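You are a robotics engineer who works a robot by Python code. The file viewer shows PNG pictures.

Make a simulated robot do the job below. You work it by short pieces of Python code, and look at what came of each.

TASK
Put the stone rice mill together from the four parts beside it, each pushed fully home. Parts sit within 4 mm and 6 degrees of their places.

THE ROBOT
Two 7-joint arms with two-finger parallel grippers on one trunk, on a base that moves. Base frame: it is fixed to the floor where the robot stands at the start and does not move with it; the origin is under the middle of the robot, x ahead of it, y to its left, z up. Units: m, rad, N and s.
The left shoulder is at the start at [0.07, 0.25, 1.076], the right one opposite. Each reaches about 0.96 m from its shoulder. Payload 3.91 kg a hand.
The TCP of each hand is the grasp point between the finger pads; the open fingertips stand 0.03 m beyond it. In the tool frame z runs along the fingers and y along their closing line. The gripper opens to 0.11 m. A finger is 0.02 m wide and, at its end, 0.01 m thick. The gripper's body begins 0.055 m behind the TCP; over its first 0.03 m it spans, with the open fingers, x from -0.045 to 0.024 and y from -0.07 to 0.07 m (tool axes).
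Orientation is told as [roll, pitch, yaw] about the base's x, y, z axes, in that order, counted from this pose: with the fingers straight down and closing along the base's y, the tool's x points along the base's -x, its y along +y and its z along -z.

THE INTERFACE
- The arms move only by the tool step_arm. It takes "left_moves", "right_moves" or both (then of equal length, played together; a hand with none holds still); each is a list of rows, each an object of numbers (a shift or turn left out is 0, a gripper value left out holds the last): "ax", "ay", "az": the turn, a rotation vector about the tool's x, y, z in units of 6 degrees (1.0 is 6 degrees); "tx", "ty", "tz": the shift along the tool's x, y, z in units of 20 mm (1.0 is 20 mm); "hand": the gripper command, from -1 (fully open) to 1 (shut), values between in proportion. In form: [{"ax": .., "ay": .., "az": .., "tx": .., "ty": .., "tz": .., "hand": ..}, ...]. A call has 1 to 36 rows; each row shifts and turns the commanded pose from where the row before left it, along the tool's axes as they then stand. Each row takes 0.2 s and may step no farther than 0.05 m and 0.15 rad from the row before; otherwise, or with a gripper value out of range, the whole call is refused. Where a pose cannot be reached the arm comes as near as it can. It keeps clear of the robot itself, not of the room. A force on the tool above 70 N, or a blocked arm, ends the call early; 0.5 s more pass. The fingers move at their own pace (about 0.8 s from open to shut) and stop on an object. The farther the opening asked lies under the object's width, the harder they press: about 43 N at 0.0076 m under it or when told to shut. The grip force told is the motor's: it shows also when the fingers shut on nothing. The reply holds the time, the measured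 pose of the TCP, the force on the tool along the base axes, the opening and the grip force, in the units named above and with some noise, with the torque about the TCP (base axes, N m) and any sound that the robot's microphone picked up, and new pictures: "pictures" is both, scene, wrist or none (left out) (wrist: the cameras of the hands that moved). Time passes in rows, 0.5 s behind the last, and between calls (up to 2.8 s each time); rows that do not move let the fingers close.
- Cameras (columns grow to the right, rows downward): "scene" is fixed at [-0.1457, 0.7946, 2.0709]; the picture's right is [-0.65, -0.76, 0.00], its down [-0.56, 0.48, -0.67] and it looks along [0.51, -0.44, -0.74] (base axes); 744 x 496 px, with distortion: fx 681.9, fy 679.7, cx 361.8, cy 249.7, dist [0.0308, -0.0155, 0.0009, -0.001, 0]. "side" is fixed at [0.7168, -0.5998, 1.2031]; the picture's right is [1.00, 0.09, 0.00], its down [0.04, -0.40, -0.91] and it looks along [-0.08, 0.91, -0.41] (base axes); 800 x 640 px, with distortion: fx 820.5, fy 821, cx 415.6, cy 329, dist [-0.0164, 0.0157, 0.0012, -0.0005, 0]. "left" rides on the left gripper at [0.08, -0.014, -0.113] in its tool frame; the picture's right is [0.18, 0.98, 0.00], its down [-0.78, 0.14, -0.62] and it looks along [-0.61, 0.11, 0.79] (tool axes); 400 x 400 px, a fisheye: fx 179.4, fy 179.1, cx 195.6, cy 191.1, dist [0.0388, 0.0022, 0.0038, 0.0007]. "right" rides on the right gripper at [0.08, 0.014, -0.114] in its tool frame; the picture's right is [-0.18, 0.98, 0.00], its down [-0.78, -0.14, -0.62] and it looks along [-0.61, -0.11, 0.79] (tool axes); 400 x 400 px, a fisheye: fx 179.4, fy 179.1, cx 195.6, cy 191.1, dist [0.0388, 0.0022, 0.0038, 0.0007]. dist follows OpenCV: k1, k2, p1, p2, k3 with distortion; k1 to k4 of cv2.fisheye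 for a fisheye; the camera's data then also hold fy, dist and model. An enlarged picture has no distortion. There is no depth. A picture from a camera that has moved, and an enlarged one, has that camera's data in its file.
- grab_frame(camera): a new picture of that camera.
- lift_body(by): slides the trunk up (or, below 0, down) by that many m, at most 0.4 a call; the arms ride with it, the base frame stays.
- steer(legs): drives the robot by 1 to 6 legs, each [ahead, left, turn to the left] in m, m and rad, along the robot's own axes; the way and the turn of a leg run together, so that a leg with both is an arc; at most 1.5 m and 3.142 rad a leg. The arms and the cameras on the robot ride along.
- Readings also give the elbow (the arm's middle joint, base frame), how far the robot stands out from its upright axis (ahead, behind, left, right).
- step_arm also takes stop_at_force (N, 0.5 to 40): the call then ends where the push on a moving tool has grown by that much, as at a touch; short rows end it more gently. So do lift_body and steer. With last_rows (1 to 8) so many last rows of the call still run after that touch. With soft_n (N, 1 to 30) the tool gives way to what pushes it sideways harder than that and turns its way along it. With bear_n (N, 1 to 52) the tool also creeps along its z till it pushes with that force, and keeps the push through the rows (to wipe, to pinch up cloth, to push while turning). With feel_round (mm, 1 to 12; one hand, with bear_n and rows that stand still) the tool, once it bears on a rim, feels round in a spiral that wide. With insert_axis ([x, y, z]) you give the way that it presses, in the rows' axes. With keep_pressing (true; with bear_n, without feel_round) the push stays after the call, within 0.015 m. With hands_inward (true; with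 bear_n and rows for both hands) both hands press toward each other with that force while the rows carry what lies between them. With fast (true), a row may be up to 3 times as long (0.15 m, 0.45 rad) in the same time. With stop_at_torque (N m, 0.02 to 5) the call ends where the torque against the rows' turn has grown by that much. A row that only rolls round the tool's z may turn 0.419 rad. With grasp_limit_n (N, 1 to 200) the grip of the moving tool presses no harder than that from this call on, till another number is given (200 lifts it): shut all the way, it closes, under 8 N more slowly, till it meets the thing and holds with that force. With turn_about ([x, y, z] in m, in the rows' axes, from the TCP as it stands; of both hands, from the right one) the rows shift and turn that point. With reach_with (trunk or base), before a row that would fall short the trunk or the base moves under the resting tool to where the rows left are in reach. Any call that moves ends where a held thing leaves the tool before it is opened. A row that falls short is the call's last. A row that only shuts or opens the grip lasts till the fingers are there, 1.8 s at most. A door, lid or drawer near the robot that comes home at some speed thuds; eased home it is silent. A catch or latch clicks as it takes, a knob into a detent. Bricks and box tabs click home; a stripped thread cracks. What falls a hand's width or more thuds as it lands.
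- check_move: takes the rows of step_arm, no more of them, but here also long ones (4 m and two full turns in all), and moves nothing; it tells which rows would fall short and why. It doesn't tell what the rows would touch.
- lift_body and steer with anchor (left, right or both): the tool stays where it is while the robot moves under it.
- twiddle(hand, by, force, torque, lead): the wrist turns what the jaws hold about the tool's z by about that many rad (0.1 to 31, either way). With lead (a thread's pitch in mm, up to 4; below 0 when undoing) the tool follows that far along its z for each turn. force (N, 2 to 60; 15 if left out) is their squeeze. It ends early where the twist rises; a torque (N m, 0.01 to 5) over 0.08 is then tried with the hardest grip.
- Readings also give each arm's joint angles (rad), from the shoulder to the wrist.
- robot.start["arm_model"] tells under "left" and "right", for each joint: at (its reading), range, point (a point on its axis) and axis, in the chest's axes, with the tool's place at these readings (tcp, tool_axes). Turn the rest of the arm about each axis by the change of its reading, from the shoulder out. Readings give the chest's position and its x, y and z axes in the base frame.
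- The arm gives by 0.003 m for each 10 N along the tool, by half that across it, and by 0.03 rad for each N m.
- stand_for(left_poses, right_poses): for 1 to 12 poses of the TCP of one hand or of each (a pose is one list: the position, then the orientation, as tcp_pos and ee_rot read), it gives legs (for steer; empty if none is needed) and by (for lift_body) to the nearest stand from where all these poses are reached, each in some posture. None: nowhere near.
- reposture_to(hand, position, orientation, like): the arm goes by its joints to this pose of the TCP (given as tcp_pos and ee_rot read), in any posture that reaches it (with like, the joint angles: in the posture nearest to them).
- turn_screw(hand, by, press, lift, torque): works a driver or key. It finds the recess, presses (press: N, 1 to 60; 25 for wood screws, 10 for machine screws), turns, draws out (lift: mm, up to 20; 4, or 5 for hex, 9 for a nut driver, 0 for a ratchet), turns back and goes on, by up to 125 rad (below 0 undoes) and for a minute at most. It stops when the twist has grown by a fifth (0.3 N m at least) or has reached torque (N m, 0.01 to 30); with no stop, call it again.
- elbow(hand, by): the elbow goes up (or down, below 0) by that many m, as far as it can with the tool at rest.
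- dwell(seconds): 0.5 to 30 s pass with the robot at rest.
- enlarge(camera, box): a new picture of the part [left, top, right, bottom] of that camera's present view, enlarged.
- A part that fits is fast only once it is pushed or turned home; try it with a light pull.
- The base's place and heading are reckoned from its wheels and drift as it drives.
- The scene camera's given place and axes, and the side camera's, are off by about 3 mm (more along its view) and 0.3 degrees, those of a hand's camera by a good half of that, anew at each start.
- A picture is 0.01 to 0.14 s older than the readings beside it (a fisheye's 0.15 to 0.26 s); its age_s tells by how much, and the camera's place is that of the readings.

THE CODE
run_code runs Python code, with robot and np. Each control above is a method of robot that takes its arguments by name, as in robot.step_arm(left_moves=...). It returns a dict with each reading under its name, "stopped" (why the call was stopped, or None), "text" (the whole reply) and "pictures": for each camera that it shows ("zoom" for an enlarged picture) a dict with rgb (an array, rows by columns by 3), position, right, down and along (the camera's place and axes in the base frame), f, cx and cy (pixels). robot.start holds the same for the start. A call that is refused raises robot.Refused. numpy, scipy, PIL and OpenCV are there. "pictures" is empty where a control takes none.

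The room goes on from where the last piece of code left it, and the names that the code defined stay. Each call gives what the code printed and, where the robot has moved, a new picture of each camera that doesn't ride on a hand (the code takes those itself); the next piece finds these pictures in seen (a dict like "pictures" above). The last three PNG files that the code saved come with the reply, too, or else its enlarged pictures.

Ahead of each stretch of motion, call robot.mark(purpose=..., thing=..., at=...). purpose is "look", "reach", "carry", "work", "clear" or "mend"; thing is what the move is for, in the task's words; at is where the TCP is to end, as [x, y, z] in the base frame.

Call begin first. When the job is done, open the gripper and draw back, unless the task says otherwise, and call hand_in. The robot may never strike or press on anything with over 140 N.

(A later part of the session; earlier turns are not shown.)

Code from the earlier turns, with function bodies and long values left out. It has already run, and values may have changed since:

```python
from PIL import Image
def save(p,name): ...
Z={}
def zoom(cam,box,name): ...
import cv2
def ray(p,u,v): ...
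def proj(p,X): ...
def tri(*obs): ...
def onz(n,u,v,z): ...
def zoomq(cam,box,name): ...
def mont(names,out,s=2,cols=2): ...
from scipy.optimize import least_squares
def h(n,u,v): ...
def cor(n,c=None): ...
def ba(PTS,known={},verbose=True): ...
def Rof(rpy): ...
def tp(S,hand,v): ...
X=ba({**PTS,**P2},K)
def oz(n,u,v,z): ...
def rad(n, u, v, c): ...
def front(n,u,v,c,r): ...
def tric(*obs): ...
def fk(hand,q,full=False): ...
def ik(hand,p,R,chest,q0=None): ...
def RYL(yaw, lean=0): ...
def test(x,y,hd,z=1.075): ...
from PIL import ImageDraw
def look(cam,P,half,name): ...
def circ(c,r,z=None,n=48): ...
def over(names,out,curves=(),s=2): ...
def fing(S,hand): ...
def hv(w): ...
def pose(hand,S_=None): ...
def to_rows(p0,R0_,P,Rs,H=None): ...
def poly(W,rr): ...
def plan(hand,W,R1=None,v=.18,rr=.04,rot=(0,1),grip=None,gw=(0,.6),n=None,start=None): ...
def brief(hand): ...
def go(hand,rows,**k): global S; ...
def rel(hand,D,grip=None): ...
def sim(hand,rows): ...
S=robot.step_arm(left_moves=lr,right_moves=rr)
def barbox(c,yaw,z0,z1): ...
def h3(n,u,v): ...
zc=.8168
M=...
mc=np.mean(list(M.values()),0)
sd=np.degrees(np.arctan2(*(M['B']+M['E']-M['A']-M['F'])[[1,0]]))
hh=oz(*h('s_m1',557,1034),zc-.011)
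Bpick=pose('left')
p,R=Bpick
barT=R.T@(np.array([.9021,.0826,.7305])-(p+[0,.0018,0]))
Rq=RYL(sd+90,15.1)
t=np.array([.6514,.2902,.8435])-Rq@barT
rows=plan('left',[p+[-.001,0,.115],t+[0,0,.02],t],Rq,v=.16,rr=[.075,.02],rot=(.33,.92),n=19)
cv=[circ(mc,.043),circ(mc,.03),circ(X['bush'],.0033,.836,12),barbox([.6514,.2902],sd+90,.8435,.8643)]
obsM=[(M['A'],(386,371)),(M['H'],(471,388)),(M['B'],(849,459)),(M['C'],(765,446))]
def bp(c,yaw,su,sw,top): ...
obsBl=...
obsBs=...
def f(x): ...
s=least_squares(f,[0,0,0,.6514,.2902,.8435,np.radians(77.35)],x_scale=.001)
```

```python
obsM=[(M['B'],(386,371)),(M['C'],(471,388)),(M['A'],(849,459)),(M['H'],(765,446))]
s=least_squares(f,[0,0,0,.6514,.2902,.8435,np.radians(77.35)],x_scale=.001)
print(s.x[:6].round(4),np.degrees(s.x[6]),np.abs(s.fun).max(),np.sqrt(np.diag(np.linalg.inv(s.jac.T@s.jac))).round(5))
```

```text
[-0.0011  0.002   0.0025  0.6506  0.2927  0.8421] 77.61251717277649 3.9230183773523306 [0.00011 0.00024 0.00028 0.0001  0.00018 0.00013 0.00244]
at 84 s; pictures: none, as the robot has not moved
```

```python
rows=rel('left',[[.0005,-.0012,-.001],[.0003,-.0007,-.002]]+[[0,0,-.003]]*2+[[0,0,-.004]]*8)
go('left',rows,stop_at_force=9)
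zoomq('left',[105,80,285,260],'l_b4');look('side',X['bush']+[0,0,.04],55,'s_b4')
cv=[circ(mc,.043),circ(X['bush'],.0033,.836,12),barbox([.6514,.2905],sd+90,.8058,.8268)]
over(['l_b4'],'m1.png',s=2);over(['s_b4'],'m2.png',cv,s=2)
```

```text
left t 87.2 p [0.6507, 0.2841, 0.8414] rpy [ -0.2 -15.1  77.3] F [0.8, -0.1, 0.8] T [0.01, 0.07, -0.01] w 0.1028 g 43.0 stop stopped in row 12 (left hand): the force on the tool changed by as much as was asked; the commanded pose now lies on the row's line, as far along as the tool got
    left joints allow a turn about the tool's z of: [5.411, -0.698]
    stopped in row 12 (left hand): the force on the tool changed by as much as was asked; the commanded pose now lies on the row's line, as far along as the tool got
at 87 s; pictures: scene, side, m1.png, m2.png
```

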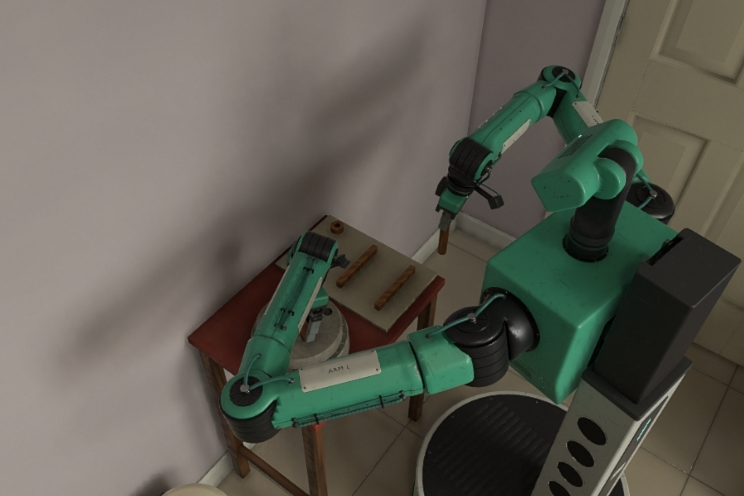

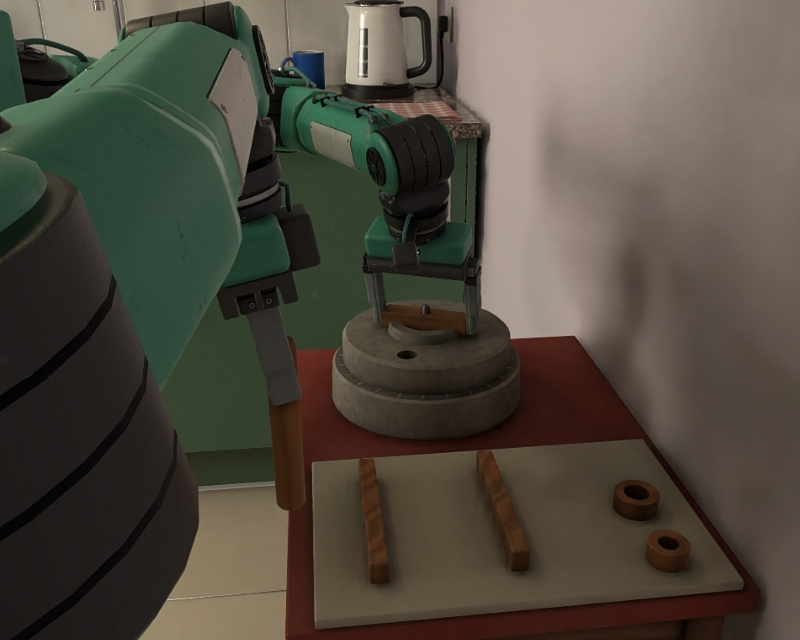

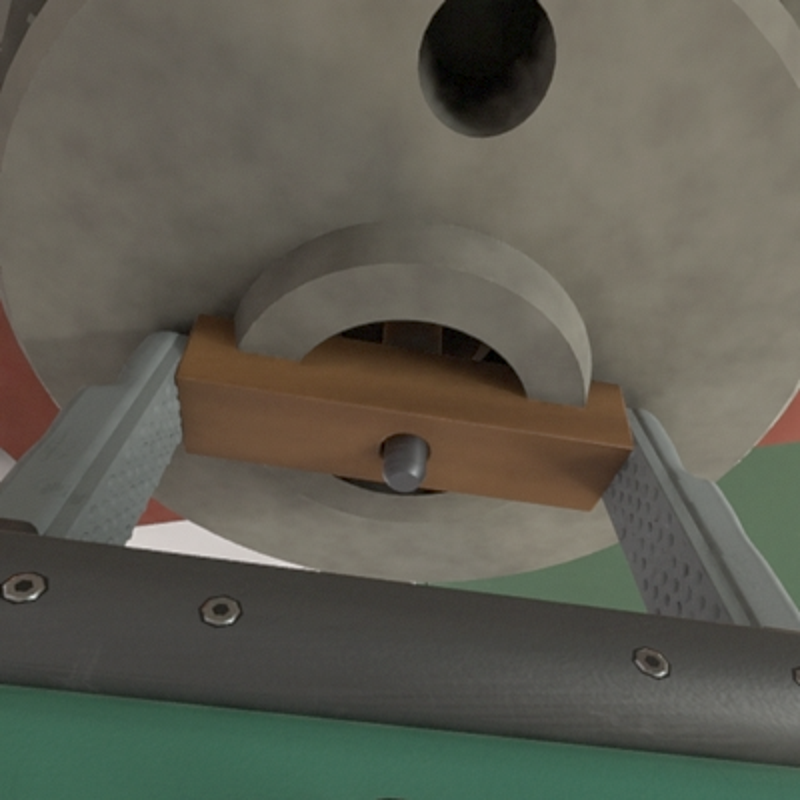

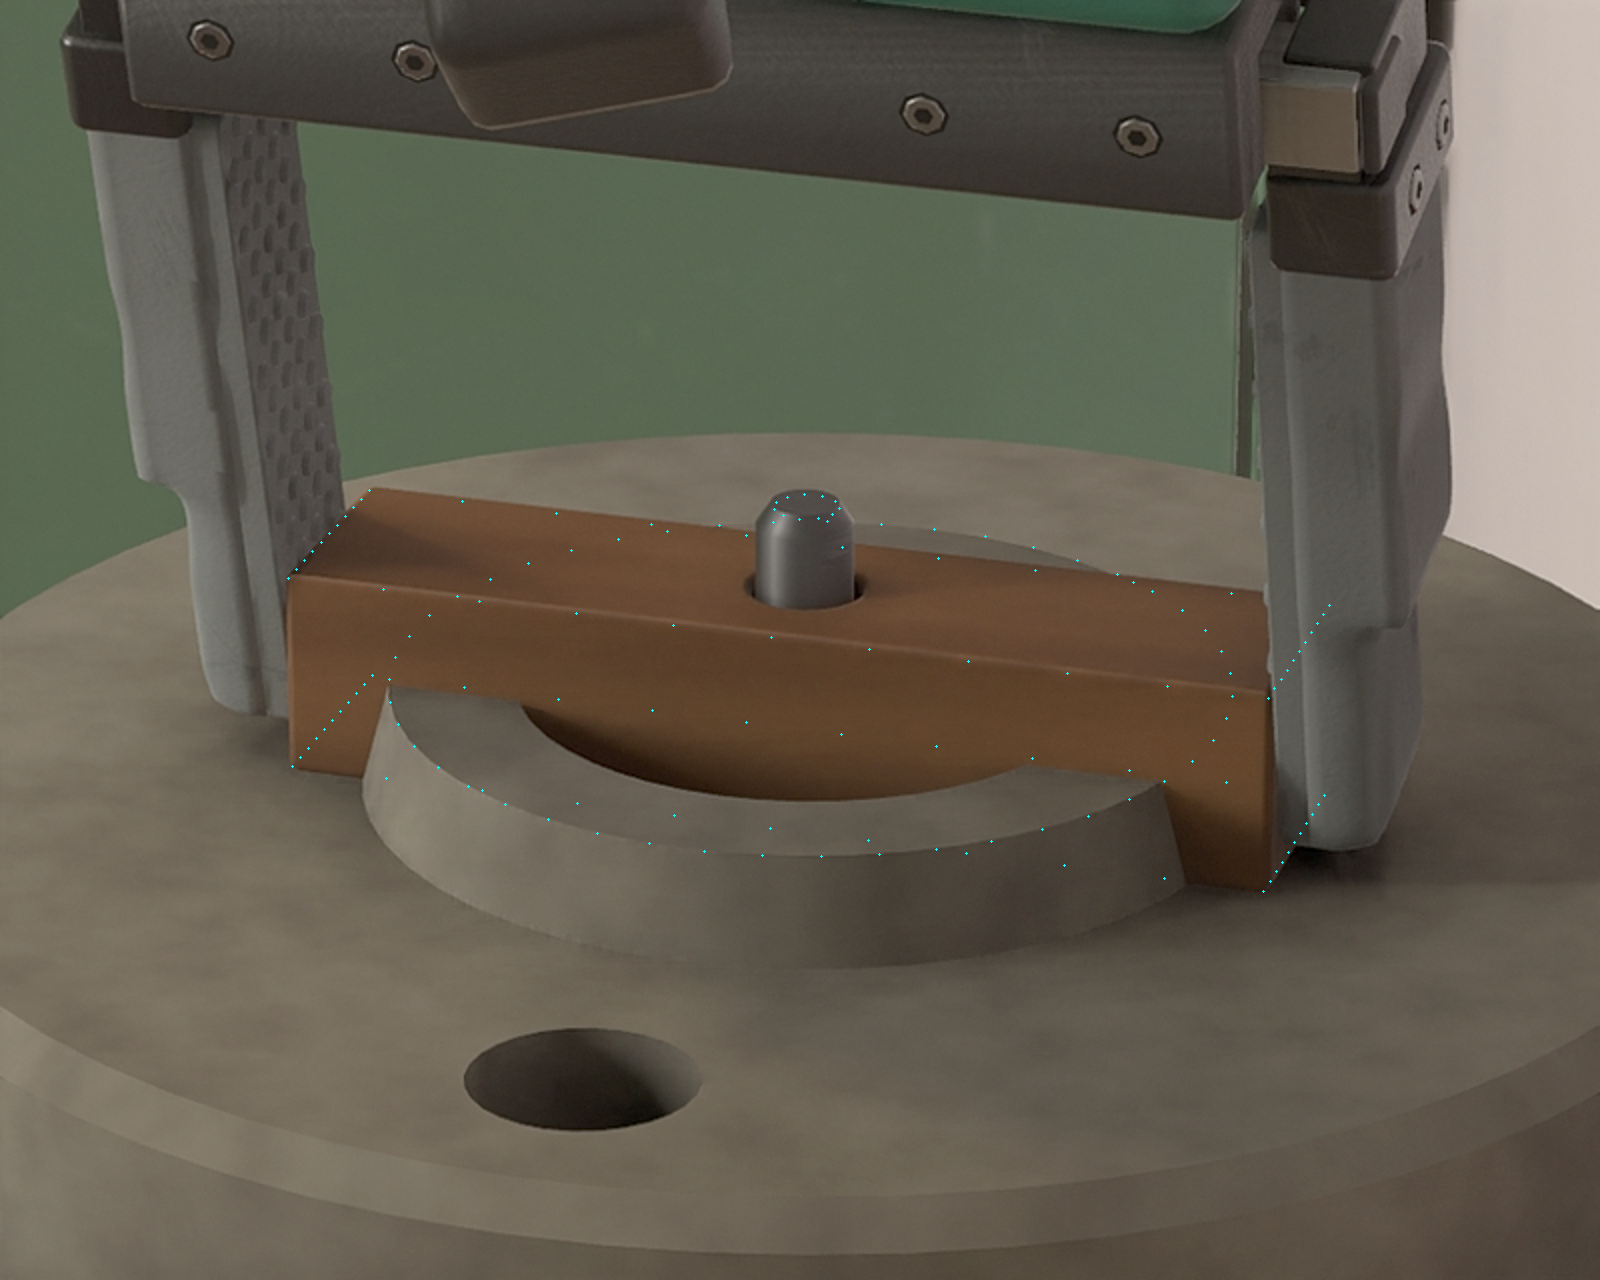

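```python
look('left',hh,24,'l_hh')
a=cv2.GaussianBlur(Z['l_hh']['rgb'].astype(float),(0,0),1.0)
im=Image.fromarray(np.clip(a*5,0,255).astype(np.uint8)).resize((800,800),Image.BICUBIC);d=ImageDraw.Draw(im)
for dz,col in [(0,(0,255,0)),(.025,(0,255,255)),(.036,(255,0,0))]:
    for u,v in (proj(cor('l_hh'),circ(hh,.0114,hh[2]-dz,24))+.5)*2: d.ellipse([u-2,v-2,u+2,v+2],fill=col)
im.save('m1.png')
p,R=pose('left');ax=(R.T@[0,0,-1]).round(4).tolist()
robot.mark(purpose='work',thing='cross bar (rynd)',at=p.round(4).tolist())
go('left',rel('left',[[0,0,0]]*6),bear_n=32,insert_axis=ax)
up=S['left_contact_force'][2]*.00043+.0025
go('left',rel('left',[[0,0,up/3]]*3+[[0,0,0]]*2))
look('side',X['bush']+[0,0,.04],55,'s_b5');over(['s_b5'],'m2.png',cv,s=2)
```

```text
left t 88.7 p [0.6504, 0.2838, 0.8404] rpy [ -0.5 -15.5  77.4] F [-1.6, 3.4, 30.8] T [0.17, 0.16, -0.07] w 0.1028 g 42.7 stop None
    left joints allow a turn about the tool's z of: [5.411, -0.698]
left t 89.7 p [0.6505, 0.2837, 0.8426] rpy [ -0.1 -14.9  77.3] F [-0.3, 1.0, -0.5] T [0.0, -0.03, -0.03] w 0.1028 g 42.5 stop None
    left joints allow a turn about the tool's z of: [5.411, -0.698]
at 90 s; pictures: scene, side, m1.png, m2.png
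```

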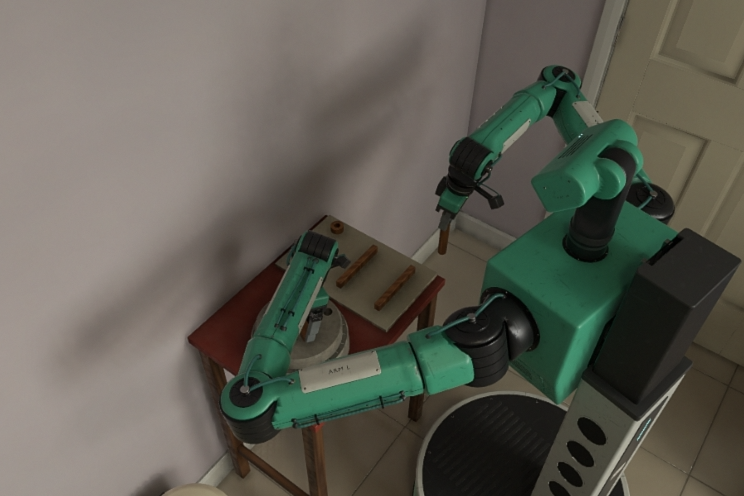

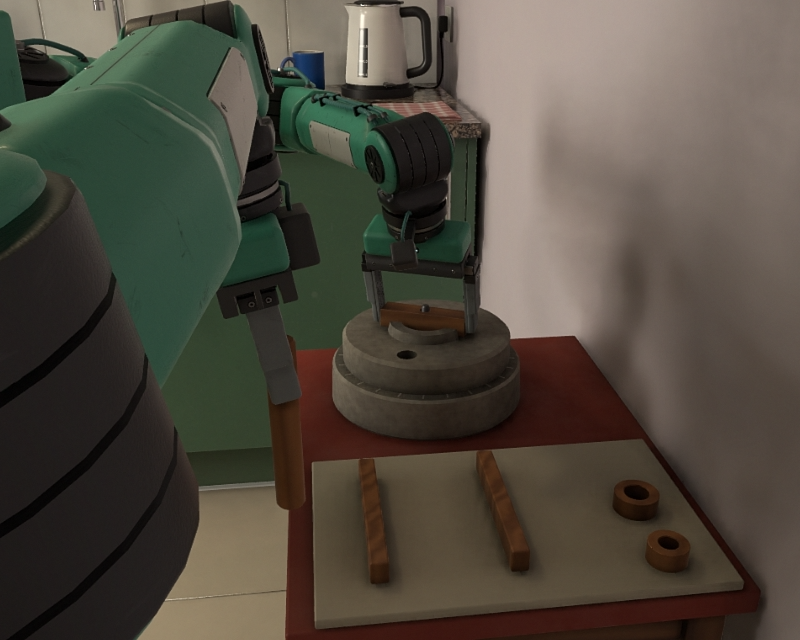

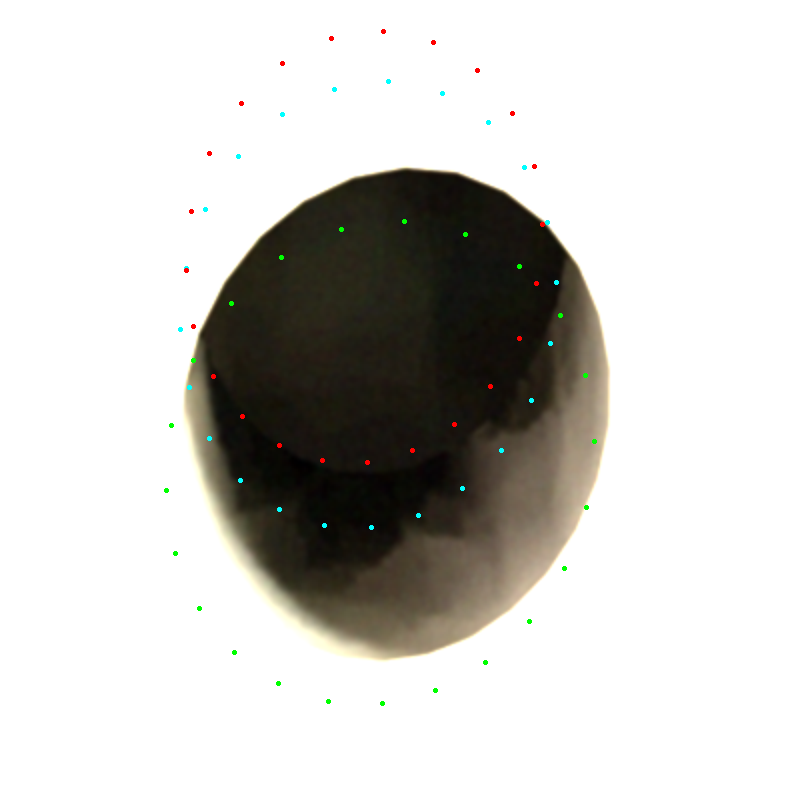

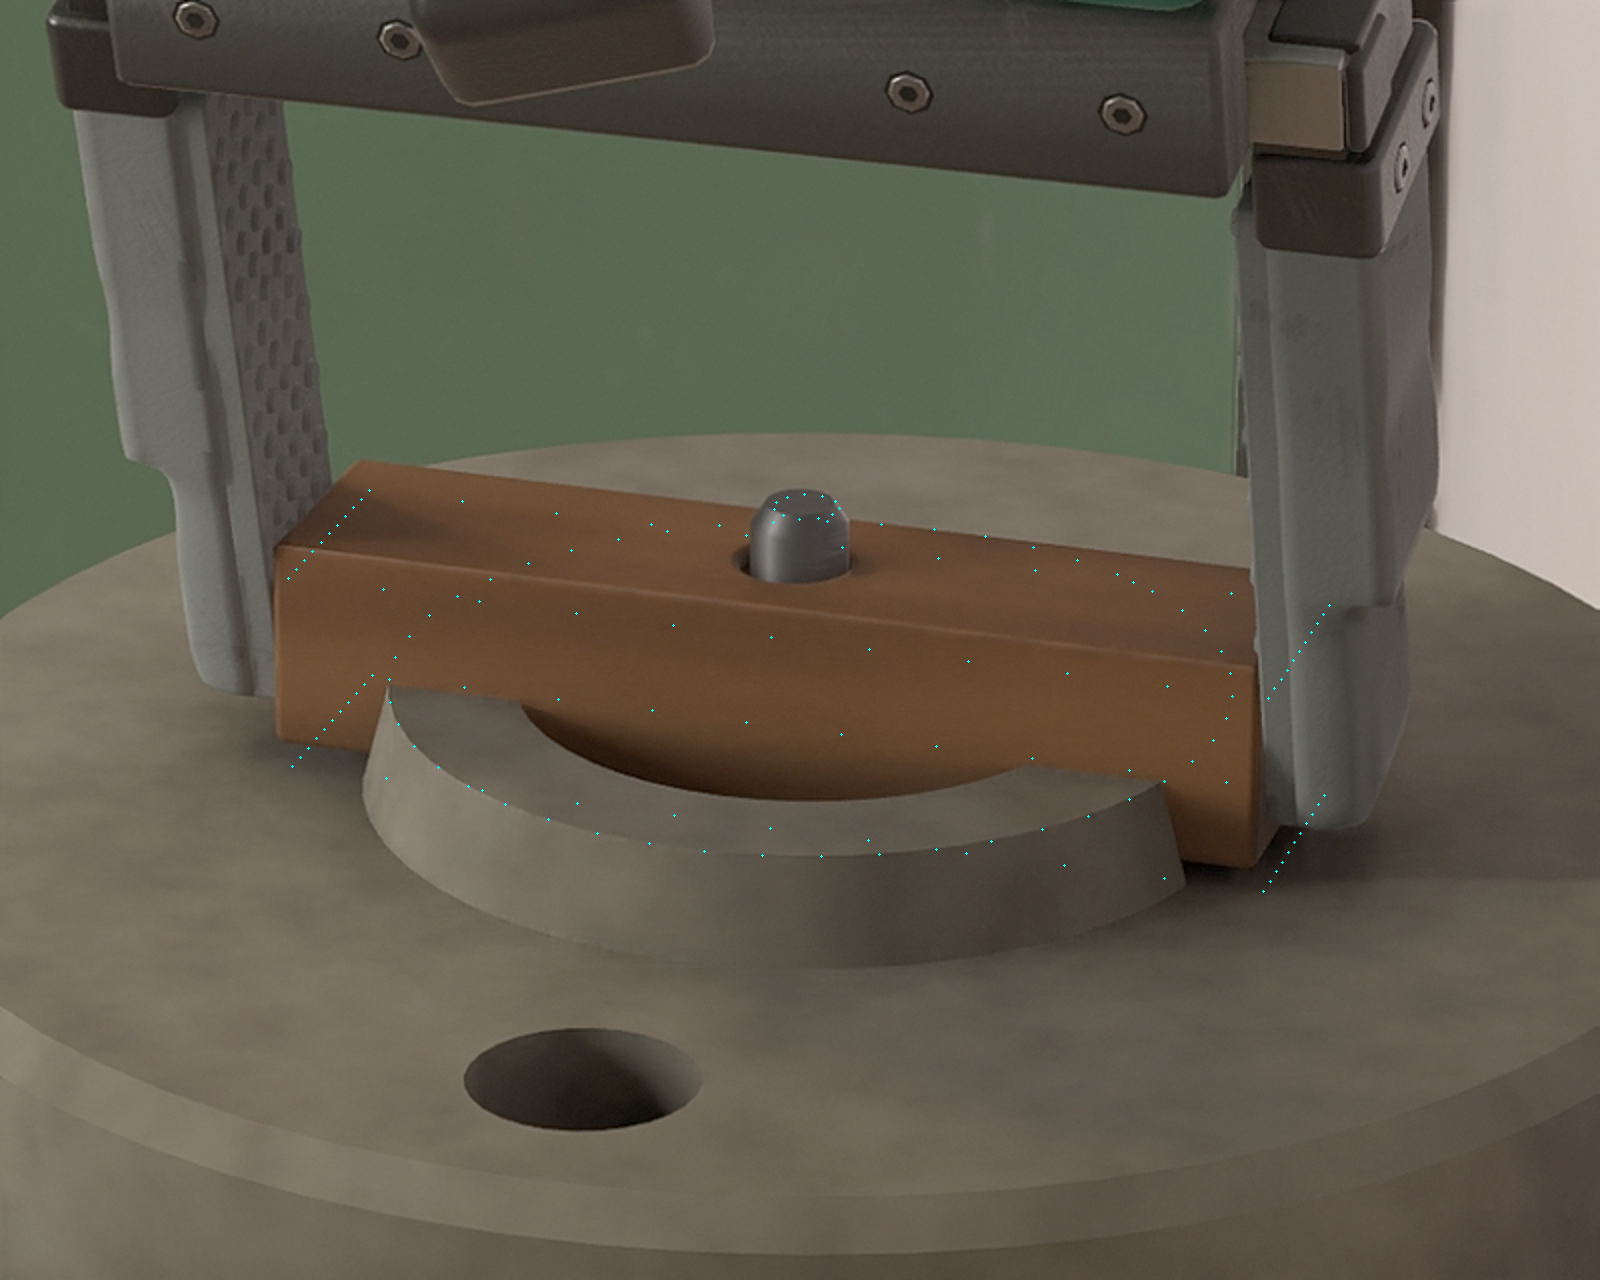

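```python
go('left',rel('left',[[.0006,0,-.003],[.0002,0,-.002]]))
robot.mark(purpose='clear',thing='cross bar (rynd)',at=[.65,.48,.97])
go('left',[dict(hand=-1.0)]+rel('left',[[0,0,.005],[0,0,.012],[0,0,.02]]))
p,R=pose('left')
lr=plan('left',[p+[0,0,.05],[.65,.48,.97]],RYL(30,0),v=.2,rr=.04,rot=(.1,1))
Rh2=RYL(45,10)
th=np.array([hh[0],hh[1],0])-.010*Rh2[:,2]+[-.001,-.001,0];th[2]=.940
rr=plan('right',[th+[0,0,.022],th],Rh2,v=.17,rr=.02,rot=(0,.8))
rr=[dict(tx=0.)]*3+rr
lr=lr+[dict(tx=0.)]*(len(lr)<len(rr))*(len(rr)-len(lr))
c=robot.check_move(left_moves=lr,right_moves=rr)['text'];print(c)
a,b=sim('left',lr),sim('right',rr);dmin=np.linalg.norm((a-b)[:,:2],axis=1);print(dmin.round(3))
if c.startswith('every') and dmin.min()>.25:
    robot.mark(purpose='carry',thing='handle',at=[round(th[0],4),round(th[1],4),.905])
    S=robot.step_arm(left_moves=lr,right_moves=rr);brief('left');brief('right');print(th,S['right_joint angles'])
    look('right',hh+[0,0,.02],30,'r_h3');look('left',hh+[0,0,.02],22,'l_h3');look('scene',hh+[0,0,.02],22,'c_h3');look('side',hh+[0,0,.03],55,'s_h3')
    cv=[circ(hh,.0114)]
    over(['r_h3','l_h3'],'m1.png',cv);over(['c_h3'],'m2.png',cv,s=2);over(['s_h3'],'m3.png',cv,s=1)
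```

```text
left t 90.4 p [0.6504, 0.2842, 0.8393] rpy [ -0.5 -15.1  77.3] F [-1.8, 0.1, 3.5] T [0.1, -0.11, 0.02] w 0.1028 g 42.8 stop None
    left joints allow a turn about the tool's z of: [5.411, -0.698]
left t 92.3 p [0.6513, 0.2826, 0.8756] rpy [ -0.3 -15.   77.4] F [-0.1, -0.4, 0.3] T [0.02, 0.0, -0.06] w 0.11 g 0.1 stop None
    left joints allow a turn about the tool's z of: [5.236, -0.698]
every row is in reach
[0.39  0.393 0.411 0.428 0.435 0.43  0.426 0.421 0.407 0.383 0.35  0.317
 0.283 0.265 0.264]
left t 96.4 p [0.6493, 0.4814, 0.9687] rpy [ 0.3  0.3 30.1] F [-0.8, 0.3, 0.3] T [0.01, 0.01, 0.0] w 0.11 g 0.1 stop None
    left joints allow a turn about the tool's z of: [3.84, -2.094]
    right joints allow a turn about the tool's z of: [5.236, -0.698]
right t 96.4 p [0.6321, 0.2174, 0.9394] rpy [ -0.1 -10.2  44.7] F [0.1, 0.4, 0.3] T [-0.01, -0.02, 0.0] w 0.0207 g 43.1 stop None
    left joints allow a turn about the tool's z of: [3.84, -2.094]
    right joints allow a turn about the tool's z of: [5.236, -0.698]
[0.63327552 0.21655947 0.94      ] [1.665, -0.279, -1.511, 1.367, -1.628, 1.504, -2.272]
at 96 s; pictures: scene, side, m1.png, m2.png, m3.png
```

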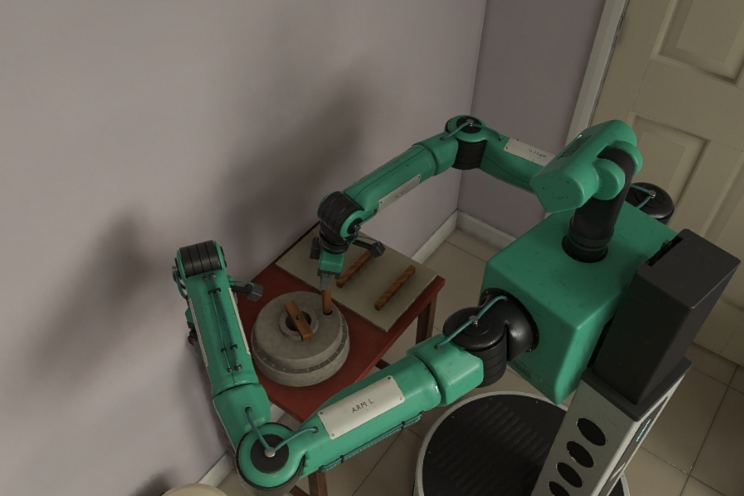

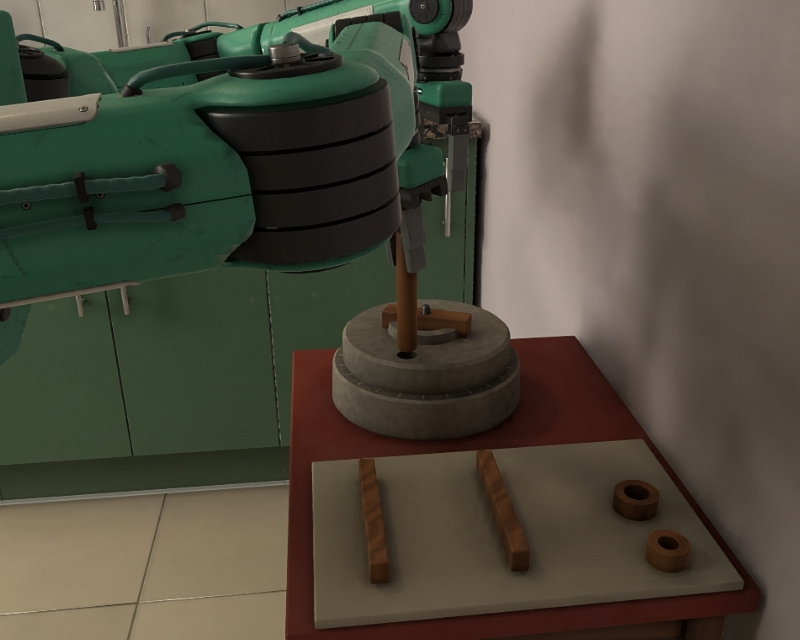

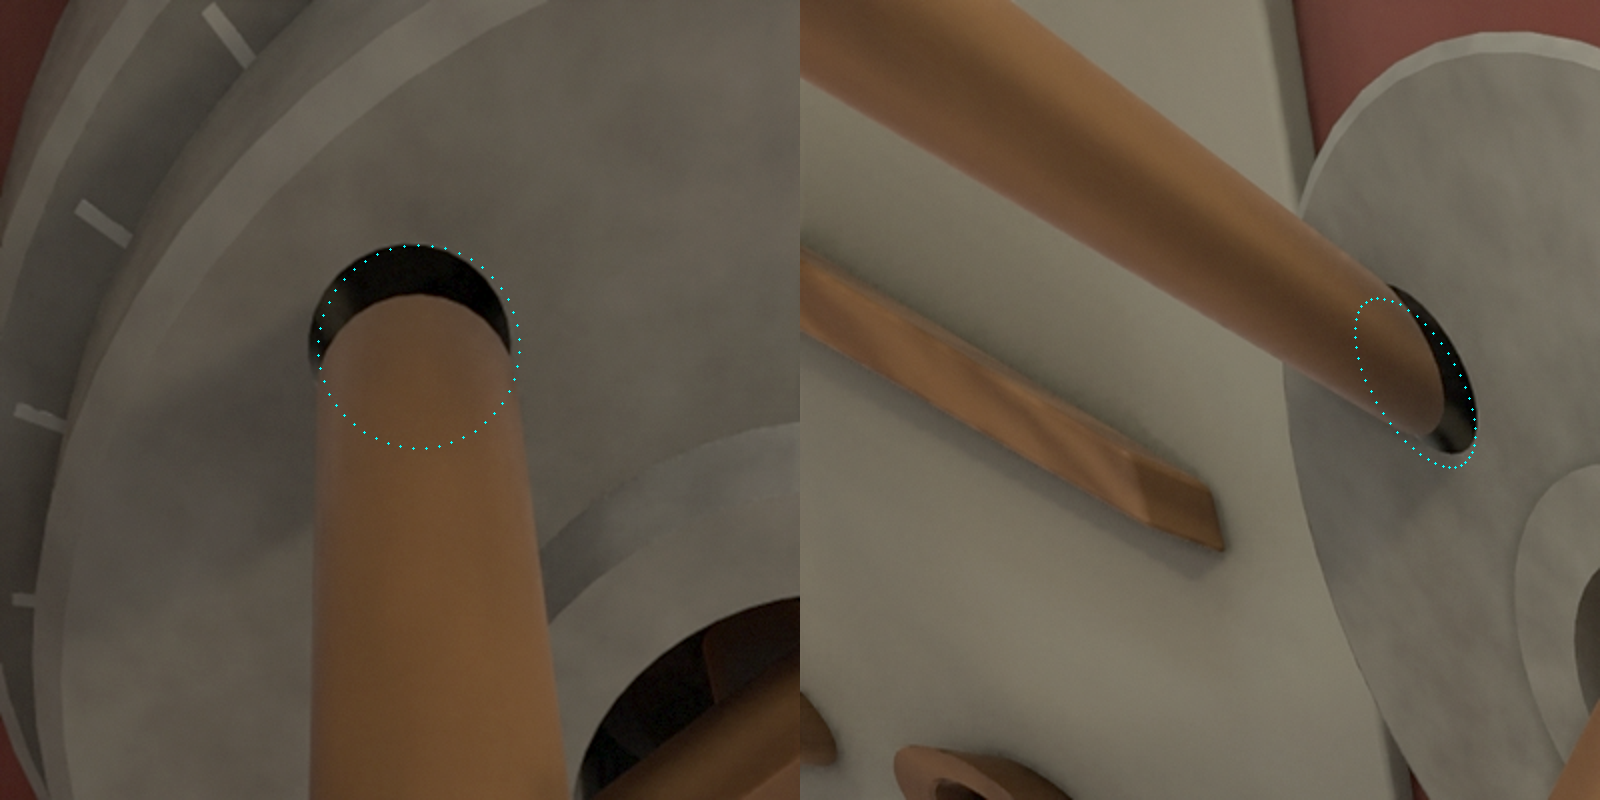

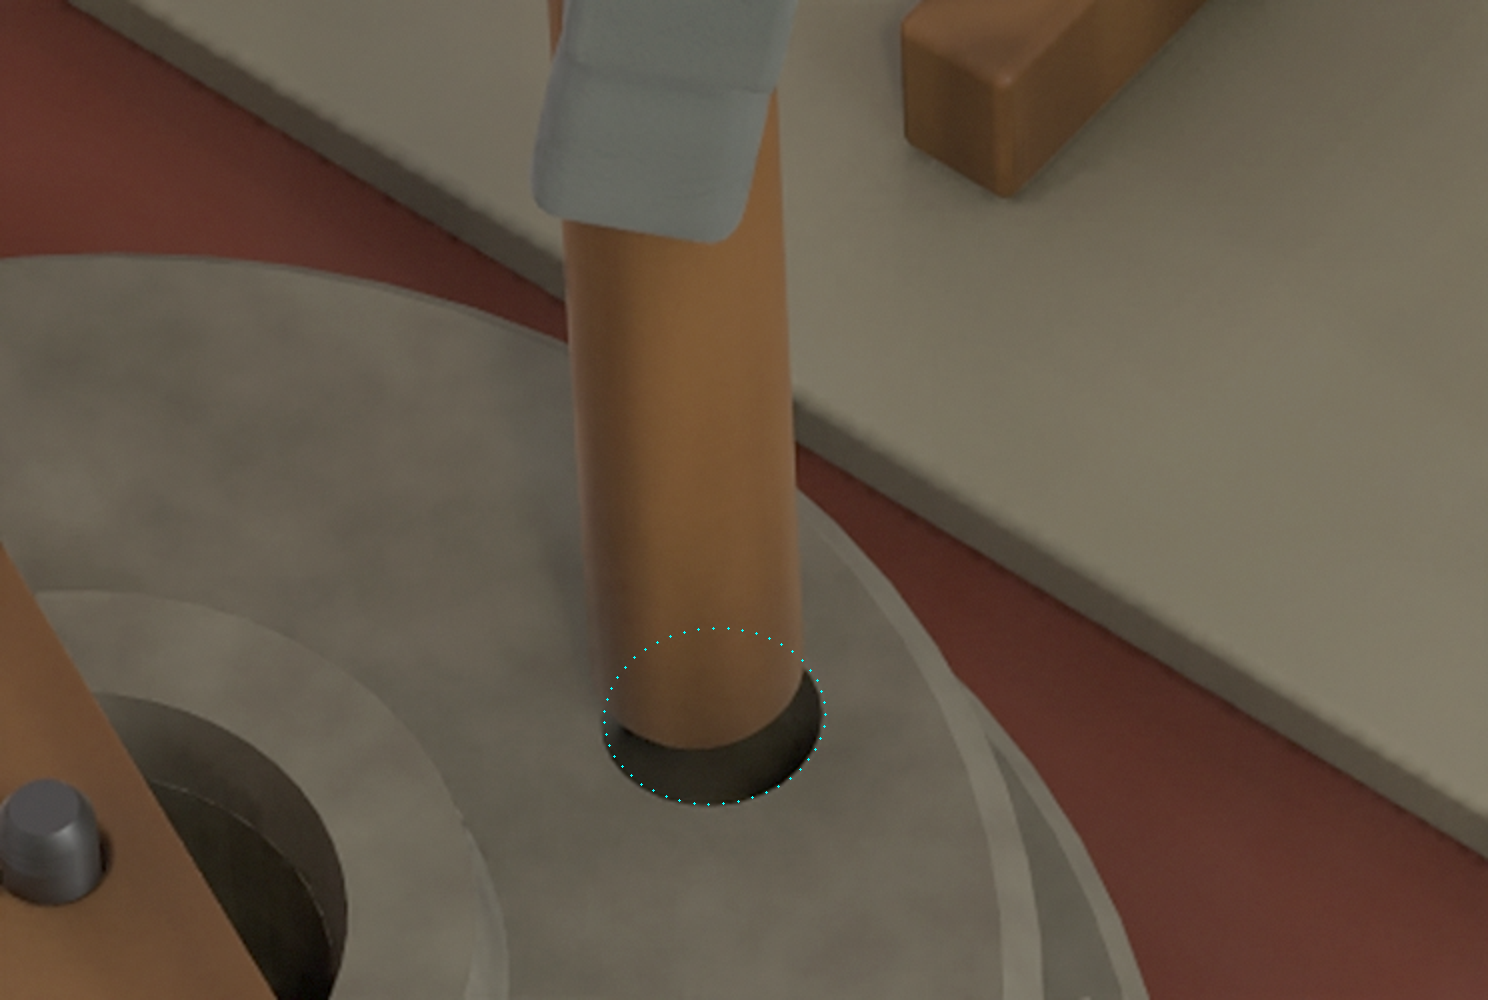

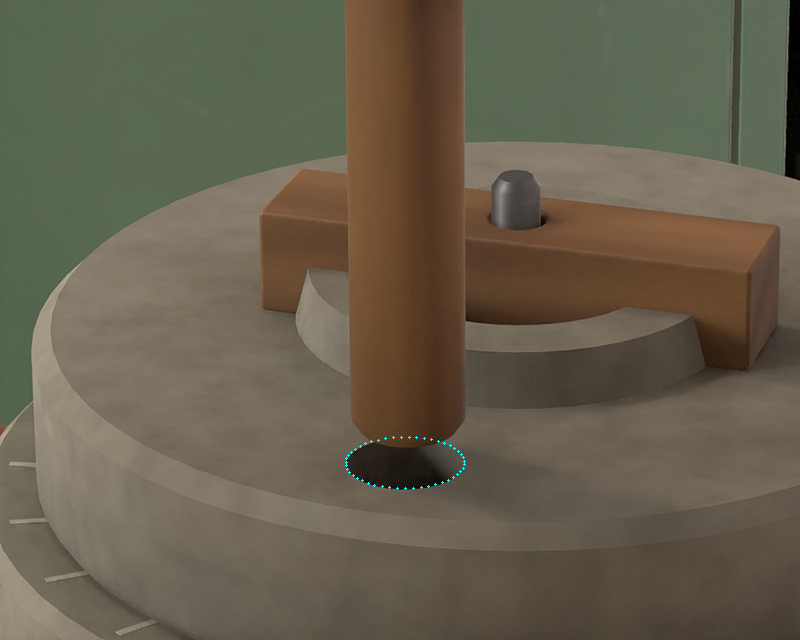

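```python
e,res_=tric(('s_h3',408.5,418),h('c_h3',699,660));print(e,res_,(e-hh)*1000)
d2=oz(*h('r_h3',417,396),e[2])-oz(*h('r_h3',410,345),hh[2]);print(d2*1000)
d=-(e-hh);d[2]=0
if np.linalg.norm(d)<.003:
    rows=rel('right',[d*.6+[0,0,-.002],d*.4+[0,0,-.003]]+[[0,0,-.004]]*9)
    go('right',rows,stop_at_force=10)
    look('right',hh+[0,0,.02],35,'r_h4');look('scene',hh+[0,0,.04],32,'c_h4');look('side',hh+[0,0,.04],65,'s_h4')
    cv=[circ(hh,.0114)]
    over(['r_h4'],'m1.png',cv);over(['c_h4'],'m2.png',cv,s=1);over(['s_h4'],'m3.png',cv,s=1)
```

```text
[0.6363 0.2197 0.815 ] [0.2, 0.2] [0.79659809 0.91265618 9.2       ]
[1.01102822 1.40372348 9.2       ]
right t 99.4 p [0.6322, 0.2164, 0.9045] rpy [ -0.5 -10.1  45.1] F [0.4, -0.5, 1.2] T [0.0, -0.04, 0.01] w 0.0207 g 42.9 stop stopped in row 11 (right hand): the force on the tool changed by as much as was asked; the commanded pose now lies on the row's line, as far along as the tool got
    right joints allow a turn about the tool's z of: [5.411, -0.698]
    stopped in row 11 (right hand): the force on the tool changed by as much as was asked; the commanded pose now lies on the row's line, as far along as the tool got
at 99 s; pictures: scene, side, m1.png, m2.png, m3.png
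```

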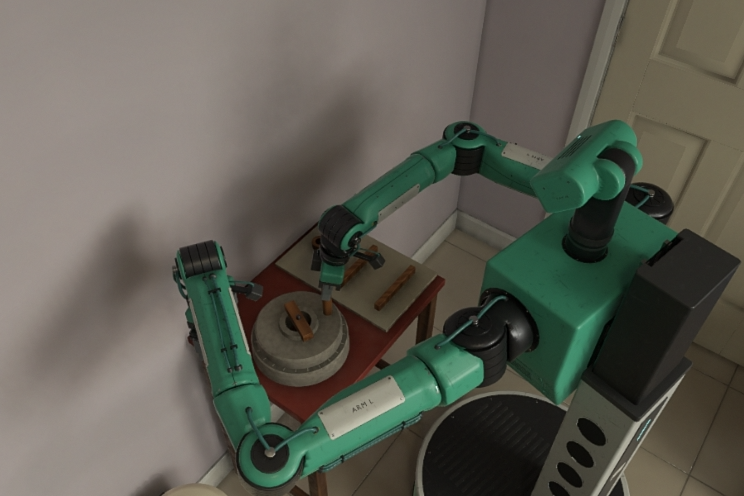

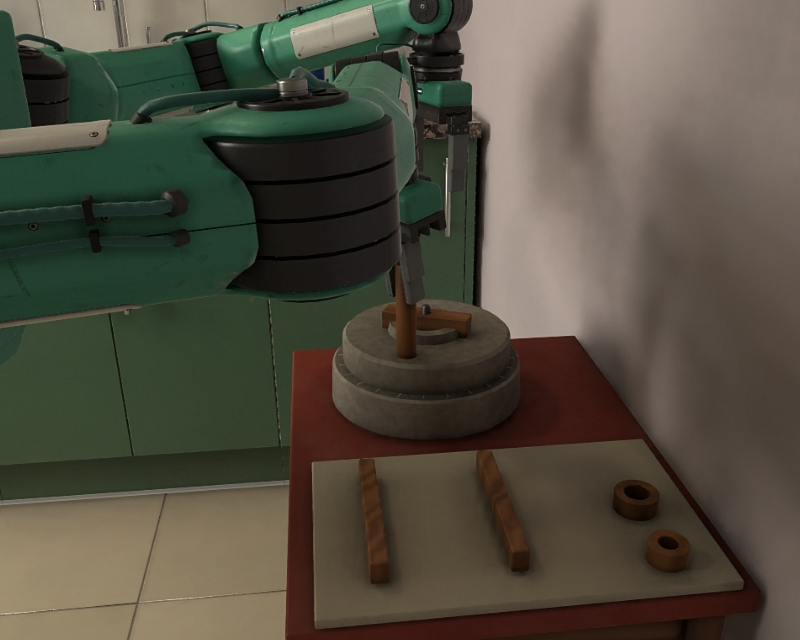

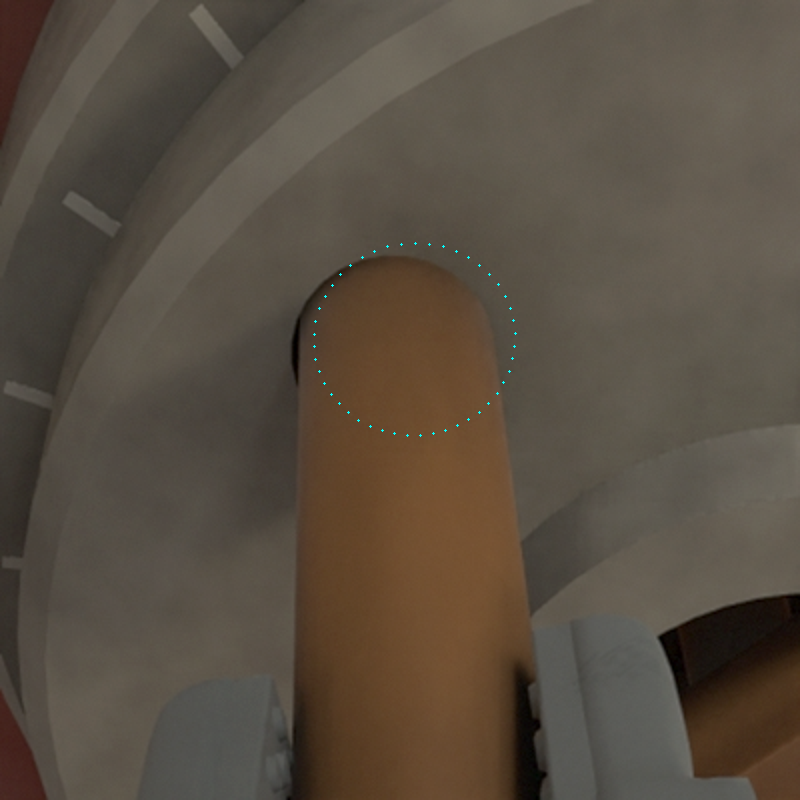

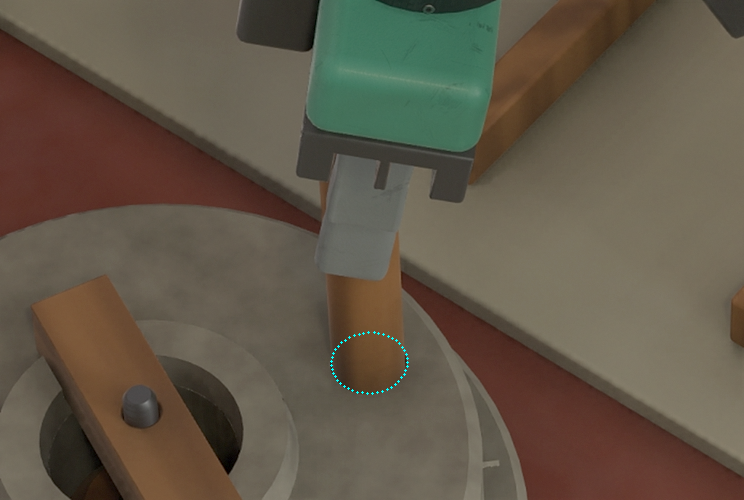

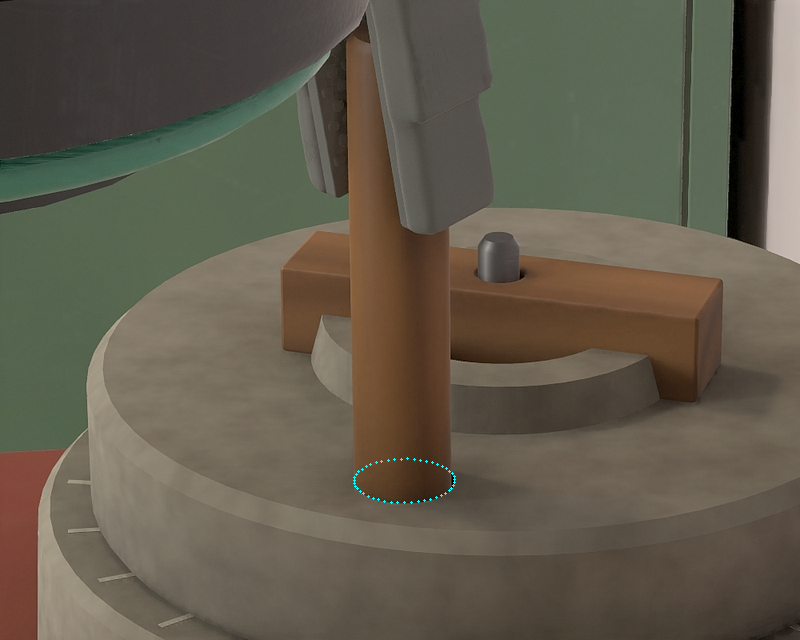

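```python
p,R=pose('right');ax=(R.T@[0,0,-1]).round(4).tolist()
robot.mark(purpose='work',thing='handle',at=p.round(4).tolist())
go('right',rel('right',[[0,0,0]]*6),bear_n=35,insert_axis=ax)
look('side',hh+[0,0,.04],65,'s_h5')
up=S['right_contact_force'][2]*.00043+.0025
go('right',rel('right',[[0,0,up/3]]*3+[[0,0,0]]*2))
look('side',hh+[0,0,.04],65,'s_h6');over(['s_h5','s_h6'],'m1.png',s=1)
```

```text
right t 100.9 p [0.6319, 0.2172, 0.9012] rpy [ -0.4 -10.7  45.1] F [2.1, -1.4, 30.8] T [-0.11, -0.27, 0.01] w 0.021 g 42.7 stop None
    right joints allow a turn about the tool's z of: [5.411, -0.698]
right t 102.0 p [0.6321, 0.218, 0.9032] rpy [ -0.4 -10.2  45.2] F [1.2, -0.6, -1.5] T [0.01, -0.23, 0.01] w 0.0204 g 43.1 stop None
    right joints allow a turn about the tool's z of: [5.411, -0.698]
at 102 s; pictures: scene, side, m1.png
```

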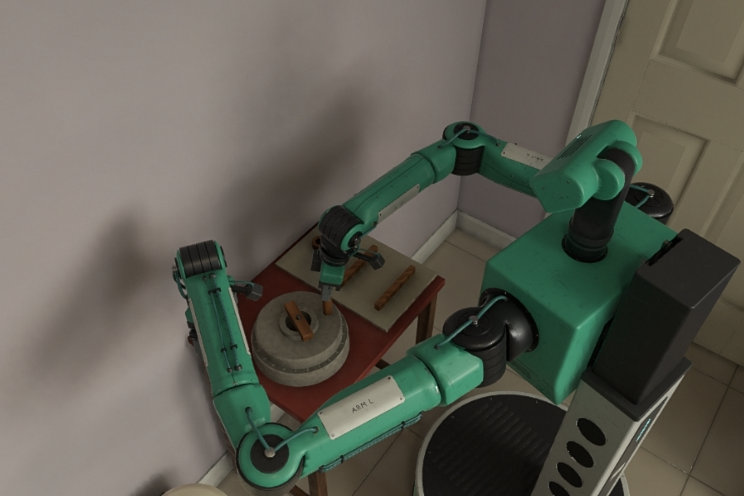

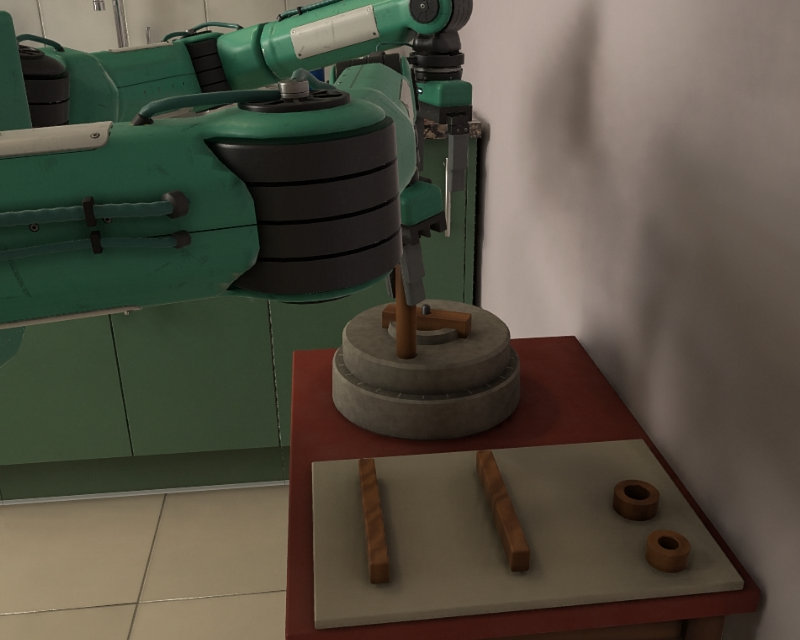

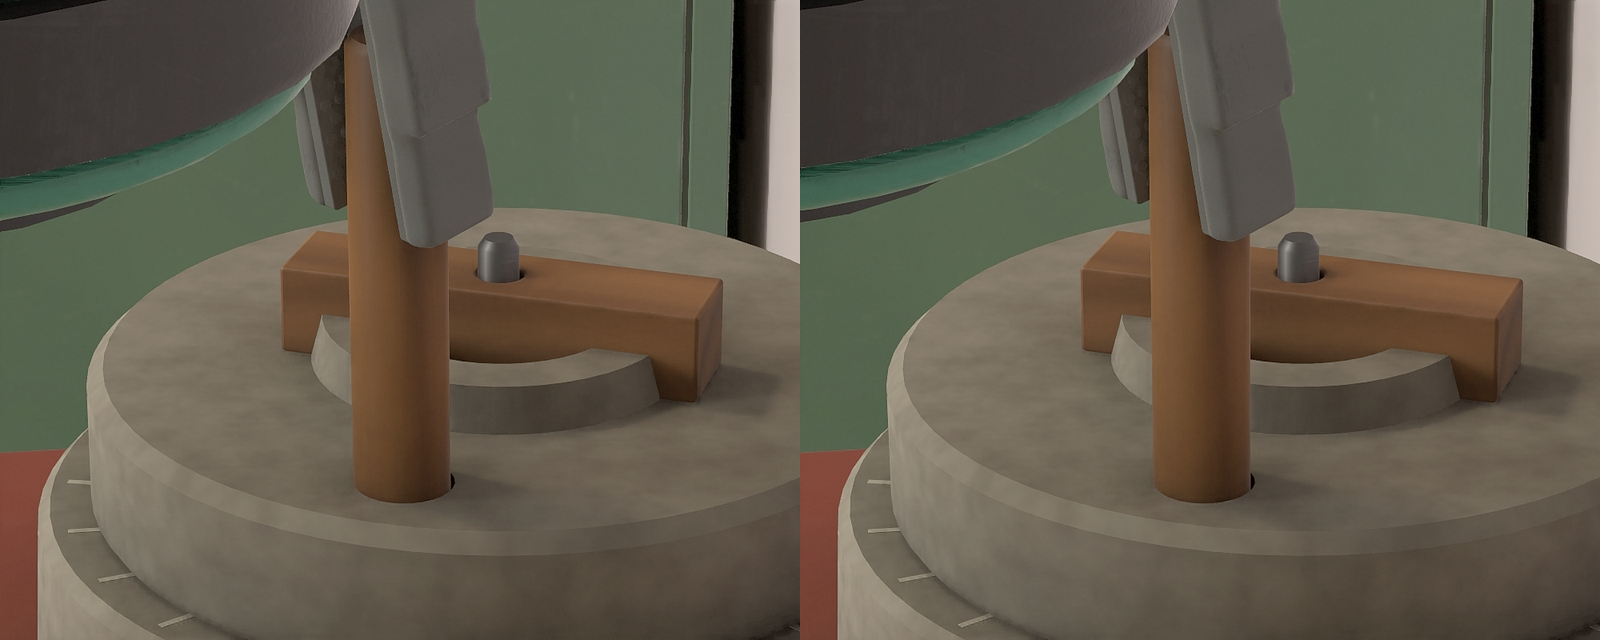

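```python
go('right',rel('right',[[.0005,0,-.002],[.0002,0,-.0018]]))
robot.mark(purpose='clear',thing='handle',at=[.55,-.02,1.01])
go('right',[dict(hand=hv(.06))]+rel('right',[[0,0,.008]]))
p,R=pose('right')
rows=plan('right',[[p[0],p[1],1.0],[.55,-.02,1.01]],RYL(30,0),v=.2,rr=.04,rot=(.3,1),grip=.11,gw=(0,1))
go('right',rows)
look('side',X['bush']+[0,-.02,.05],100,'s_f');look('scene',X['bush']+[0,0,.03],55,'c_f');look('left',X['bush']+[0,0,.04],35,'l_f')
cv=[circ(X['bush'],.1,.8022,90),circ(X['bush'],.0033,.8363,12),barbox(X['bush'],sd+90,.8268,.8268),circ(hh,.009,.9128,20)]
over(['s_f'],'m1.png',cv,s=2);over(['c_f'],'m2.png',cv,s=2);over(['l_f'],'m3.png')
```

```text
right t 102.7 p [0.6327, 0.2178, 0.9008] rpy [ -0.2 -10.   45.2] F [1.1, -2.1, 3.8] T [-0.12, -0.05, 0.04] w 0.0204 g 42.8 stop None
    right joints allow a turn about the tool's z of: [5.411, -0.698]
right t 104.3 p [0.6326, 0.2169, 0.9094] rpy [ -0.3 -10.   45.2] F [-0.4, 0.1, 0.1] T [0.0, -0.02, 0.0] w 0.0597 g 0.1 stop None
    right joints allow a turn about the tool's z of: [5.411, -0.698]
right t 106.9 p [0.5478, -0.0197, 1.0082] rpy [ 0.5 -0.3 30.1] F [0.0, -0.4, 0.5] T [0.0, -0.03, 0.01] w 0.1101 g 0.1 stop None
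    right joints allow a turn about the tool's z of: [5.934, -1.222]
at 107 s; pictures: scene, side, m1.png, m2.png, m3.png
```

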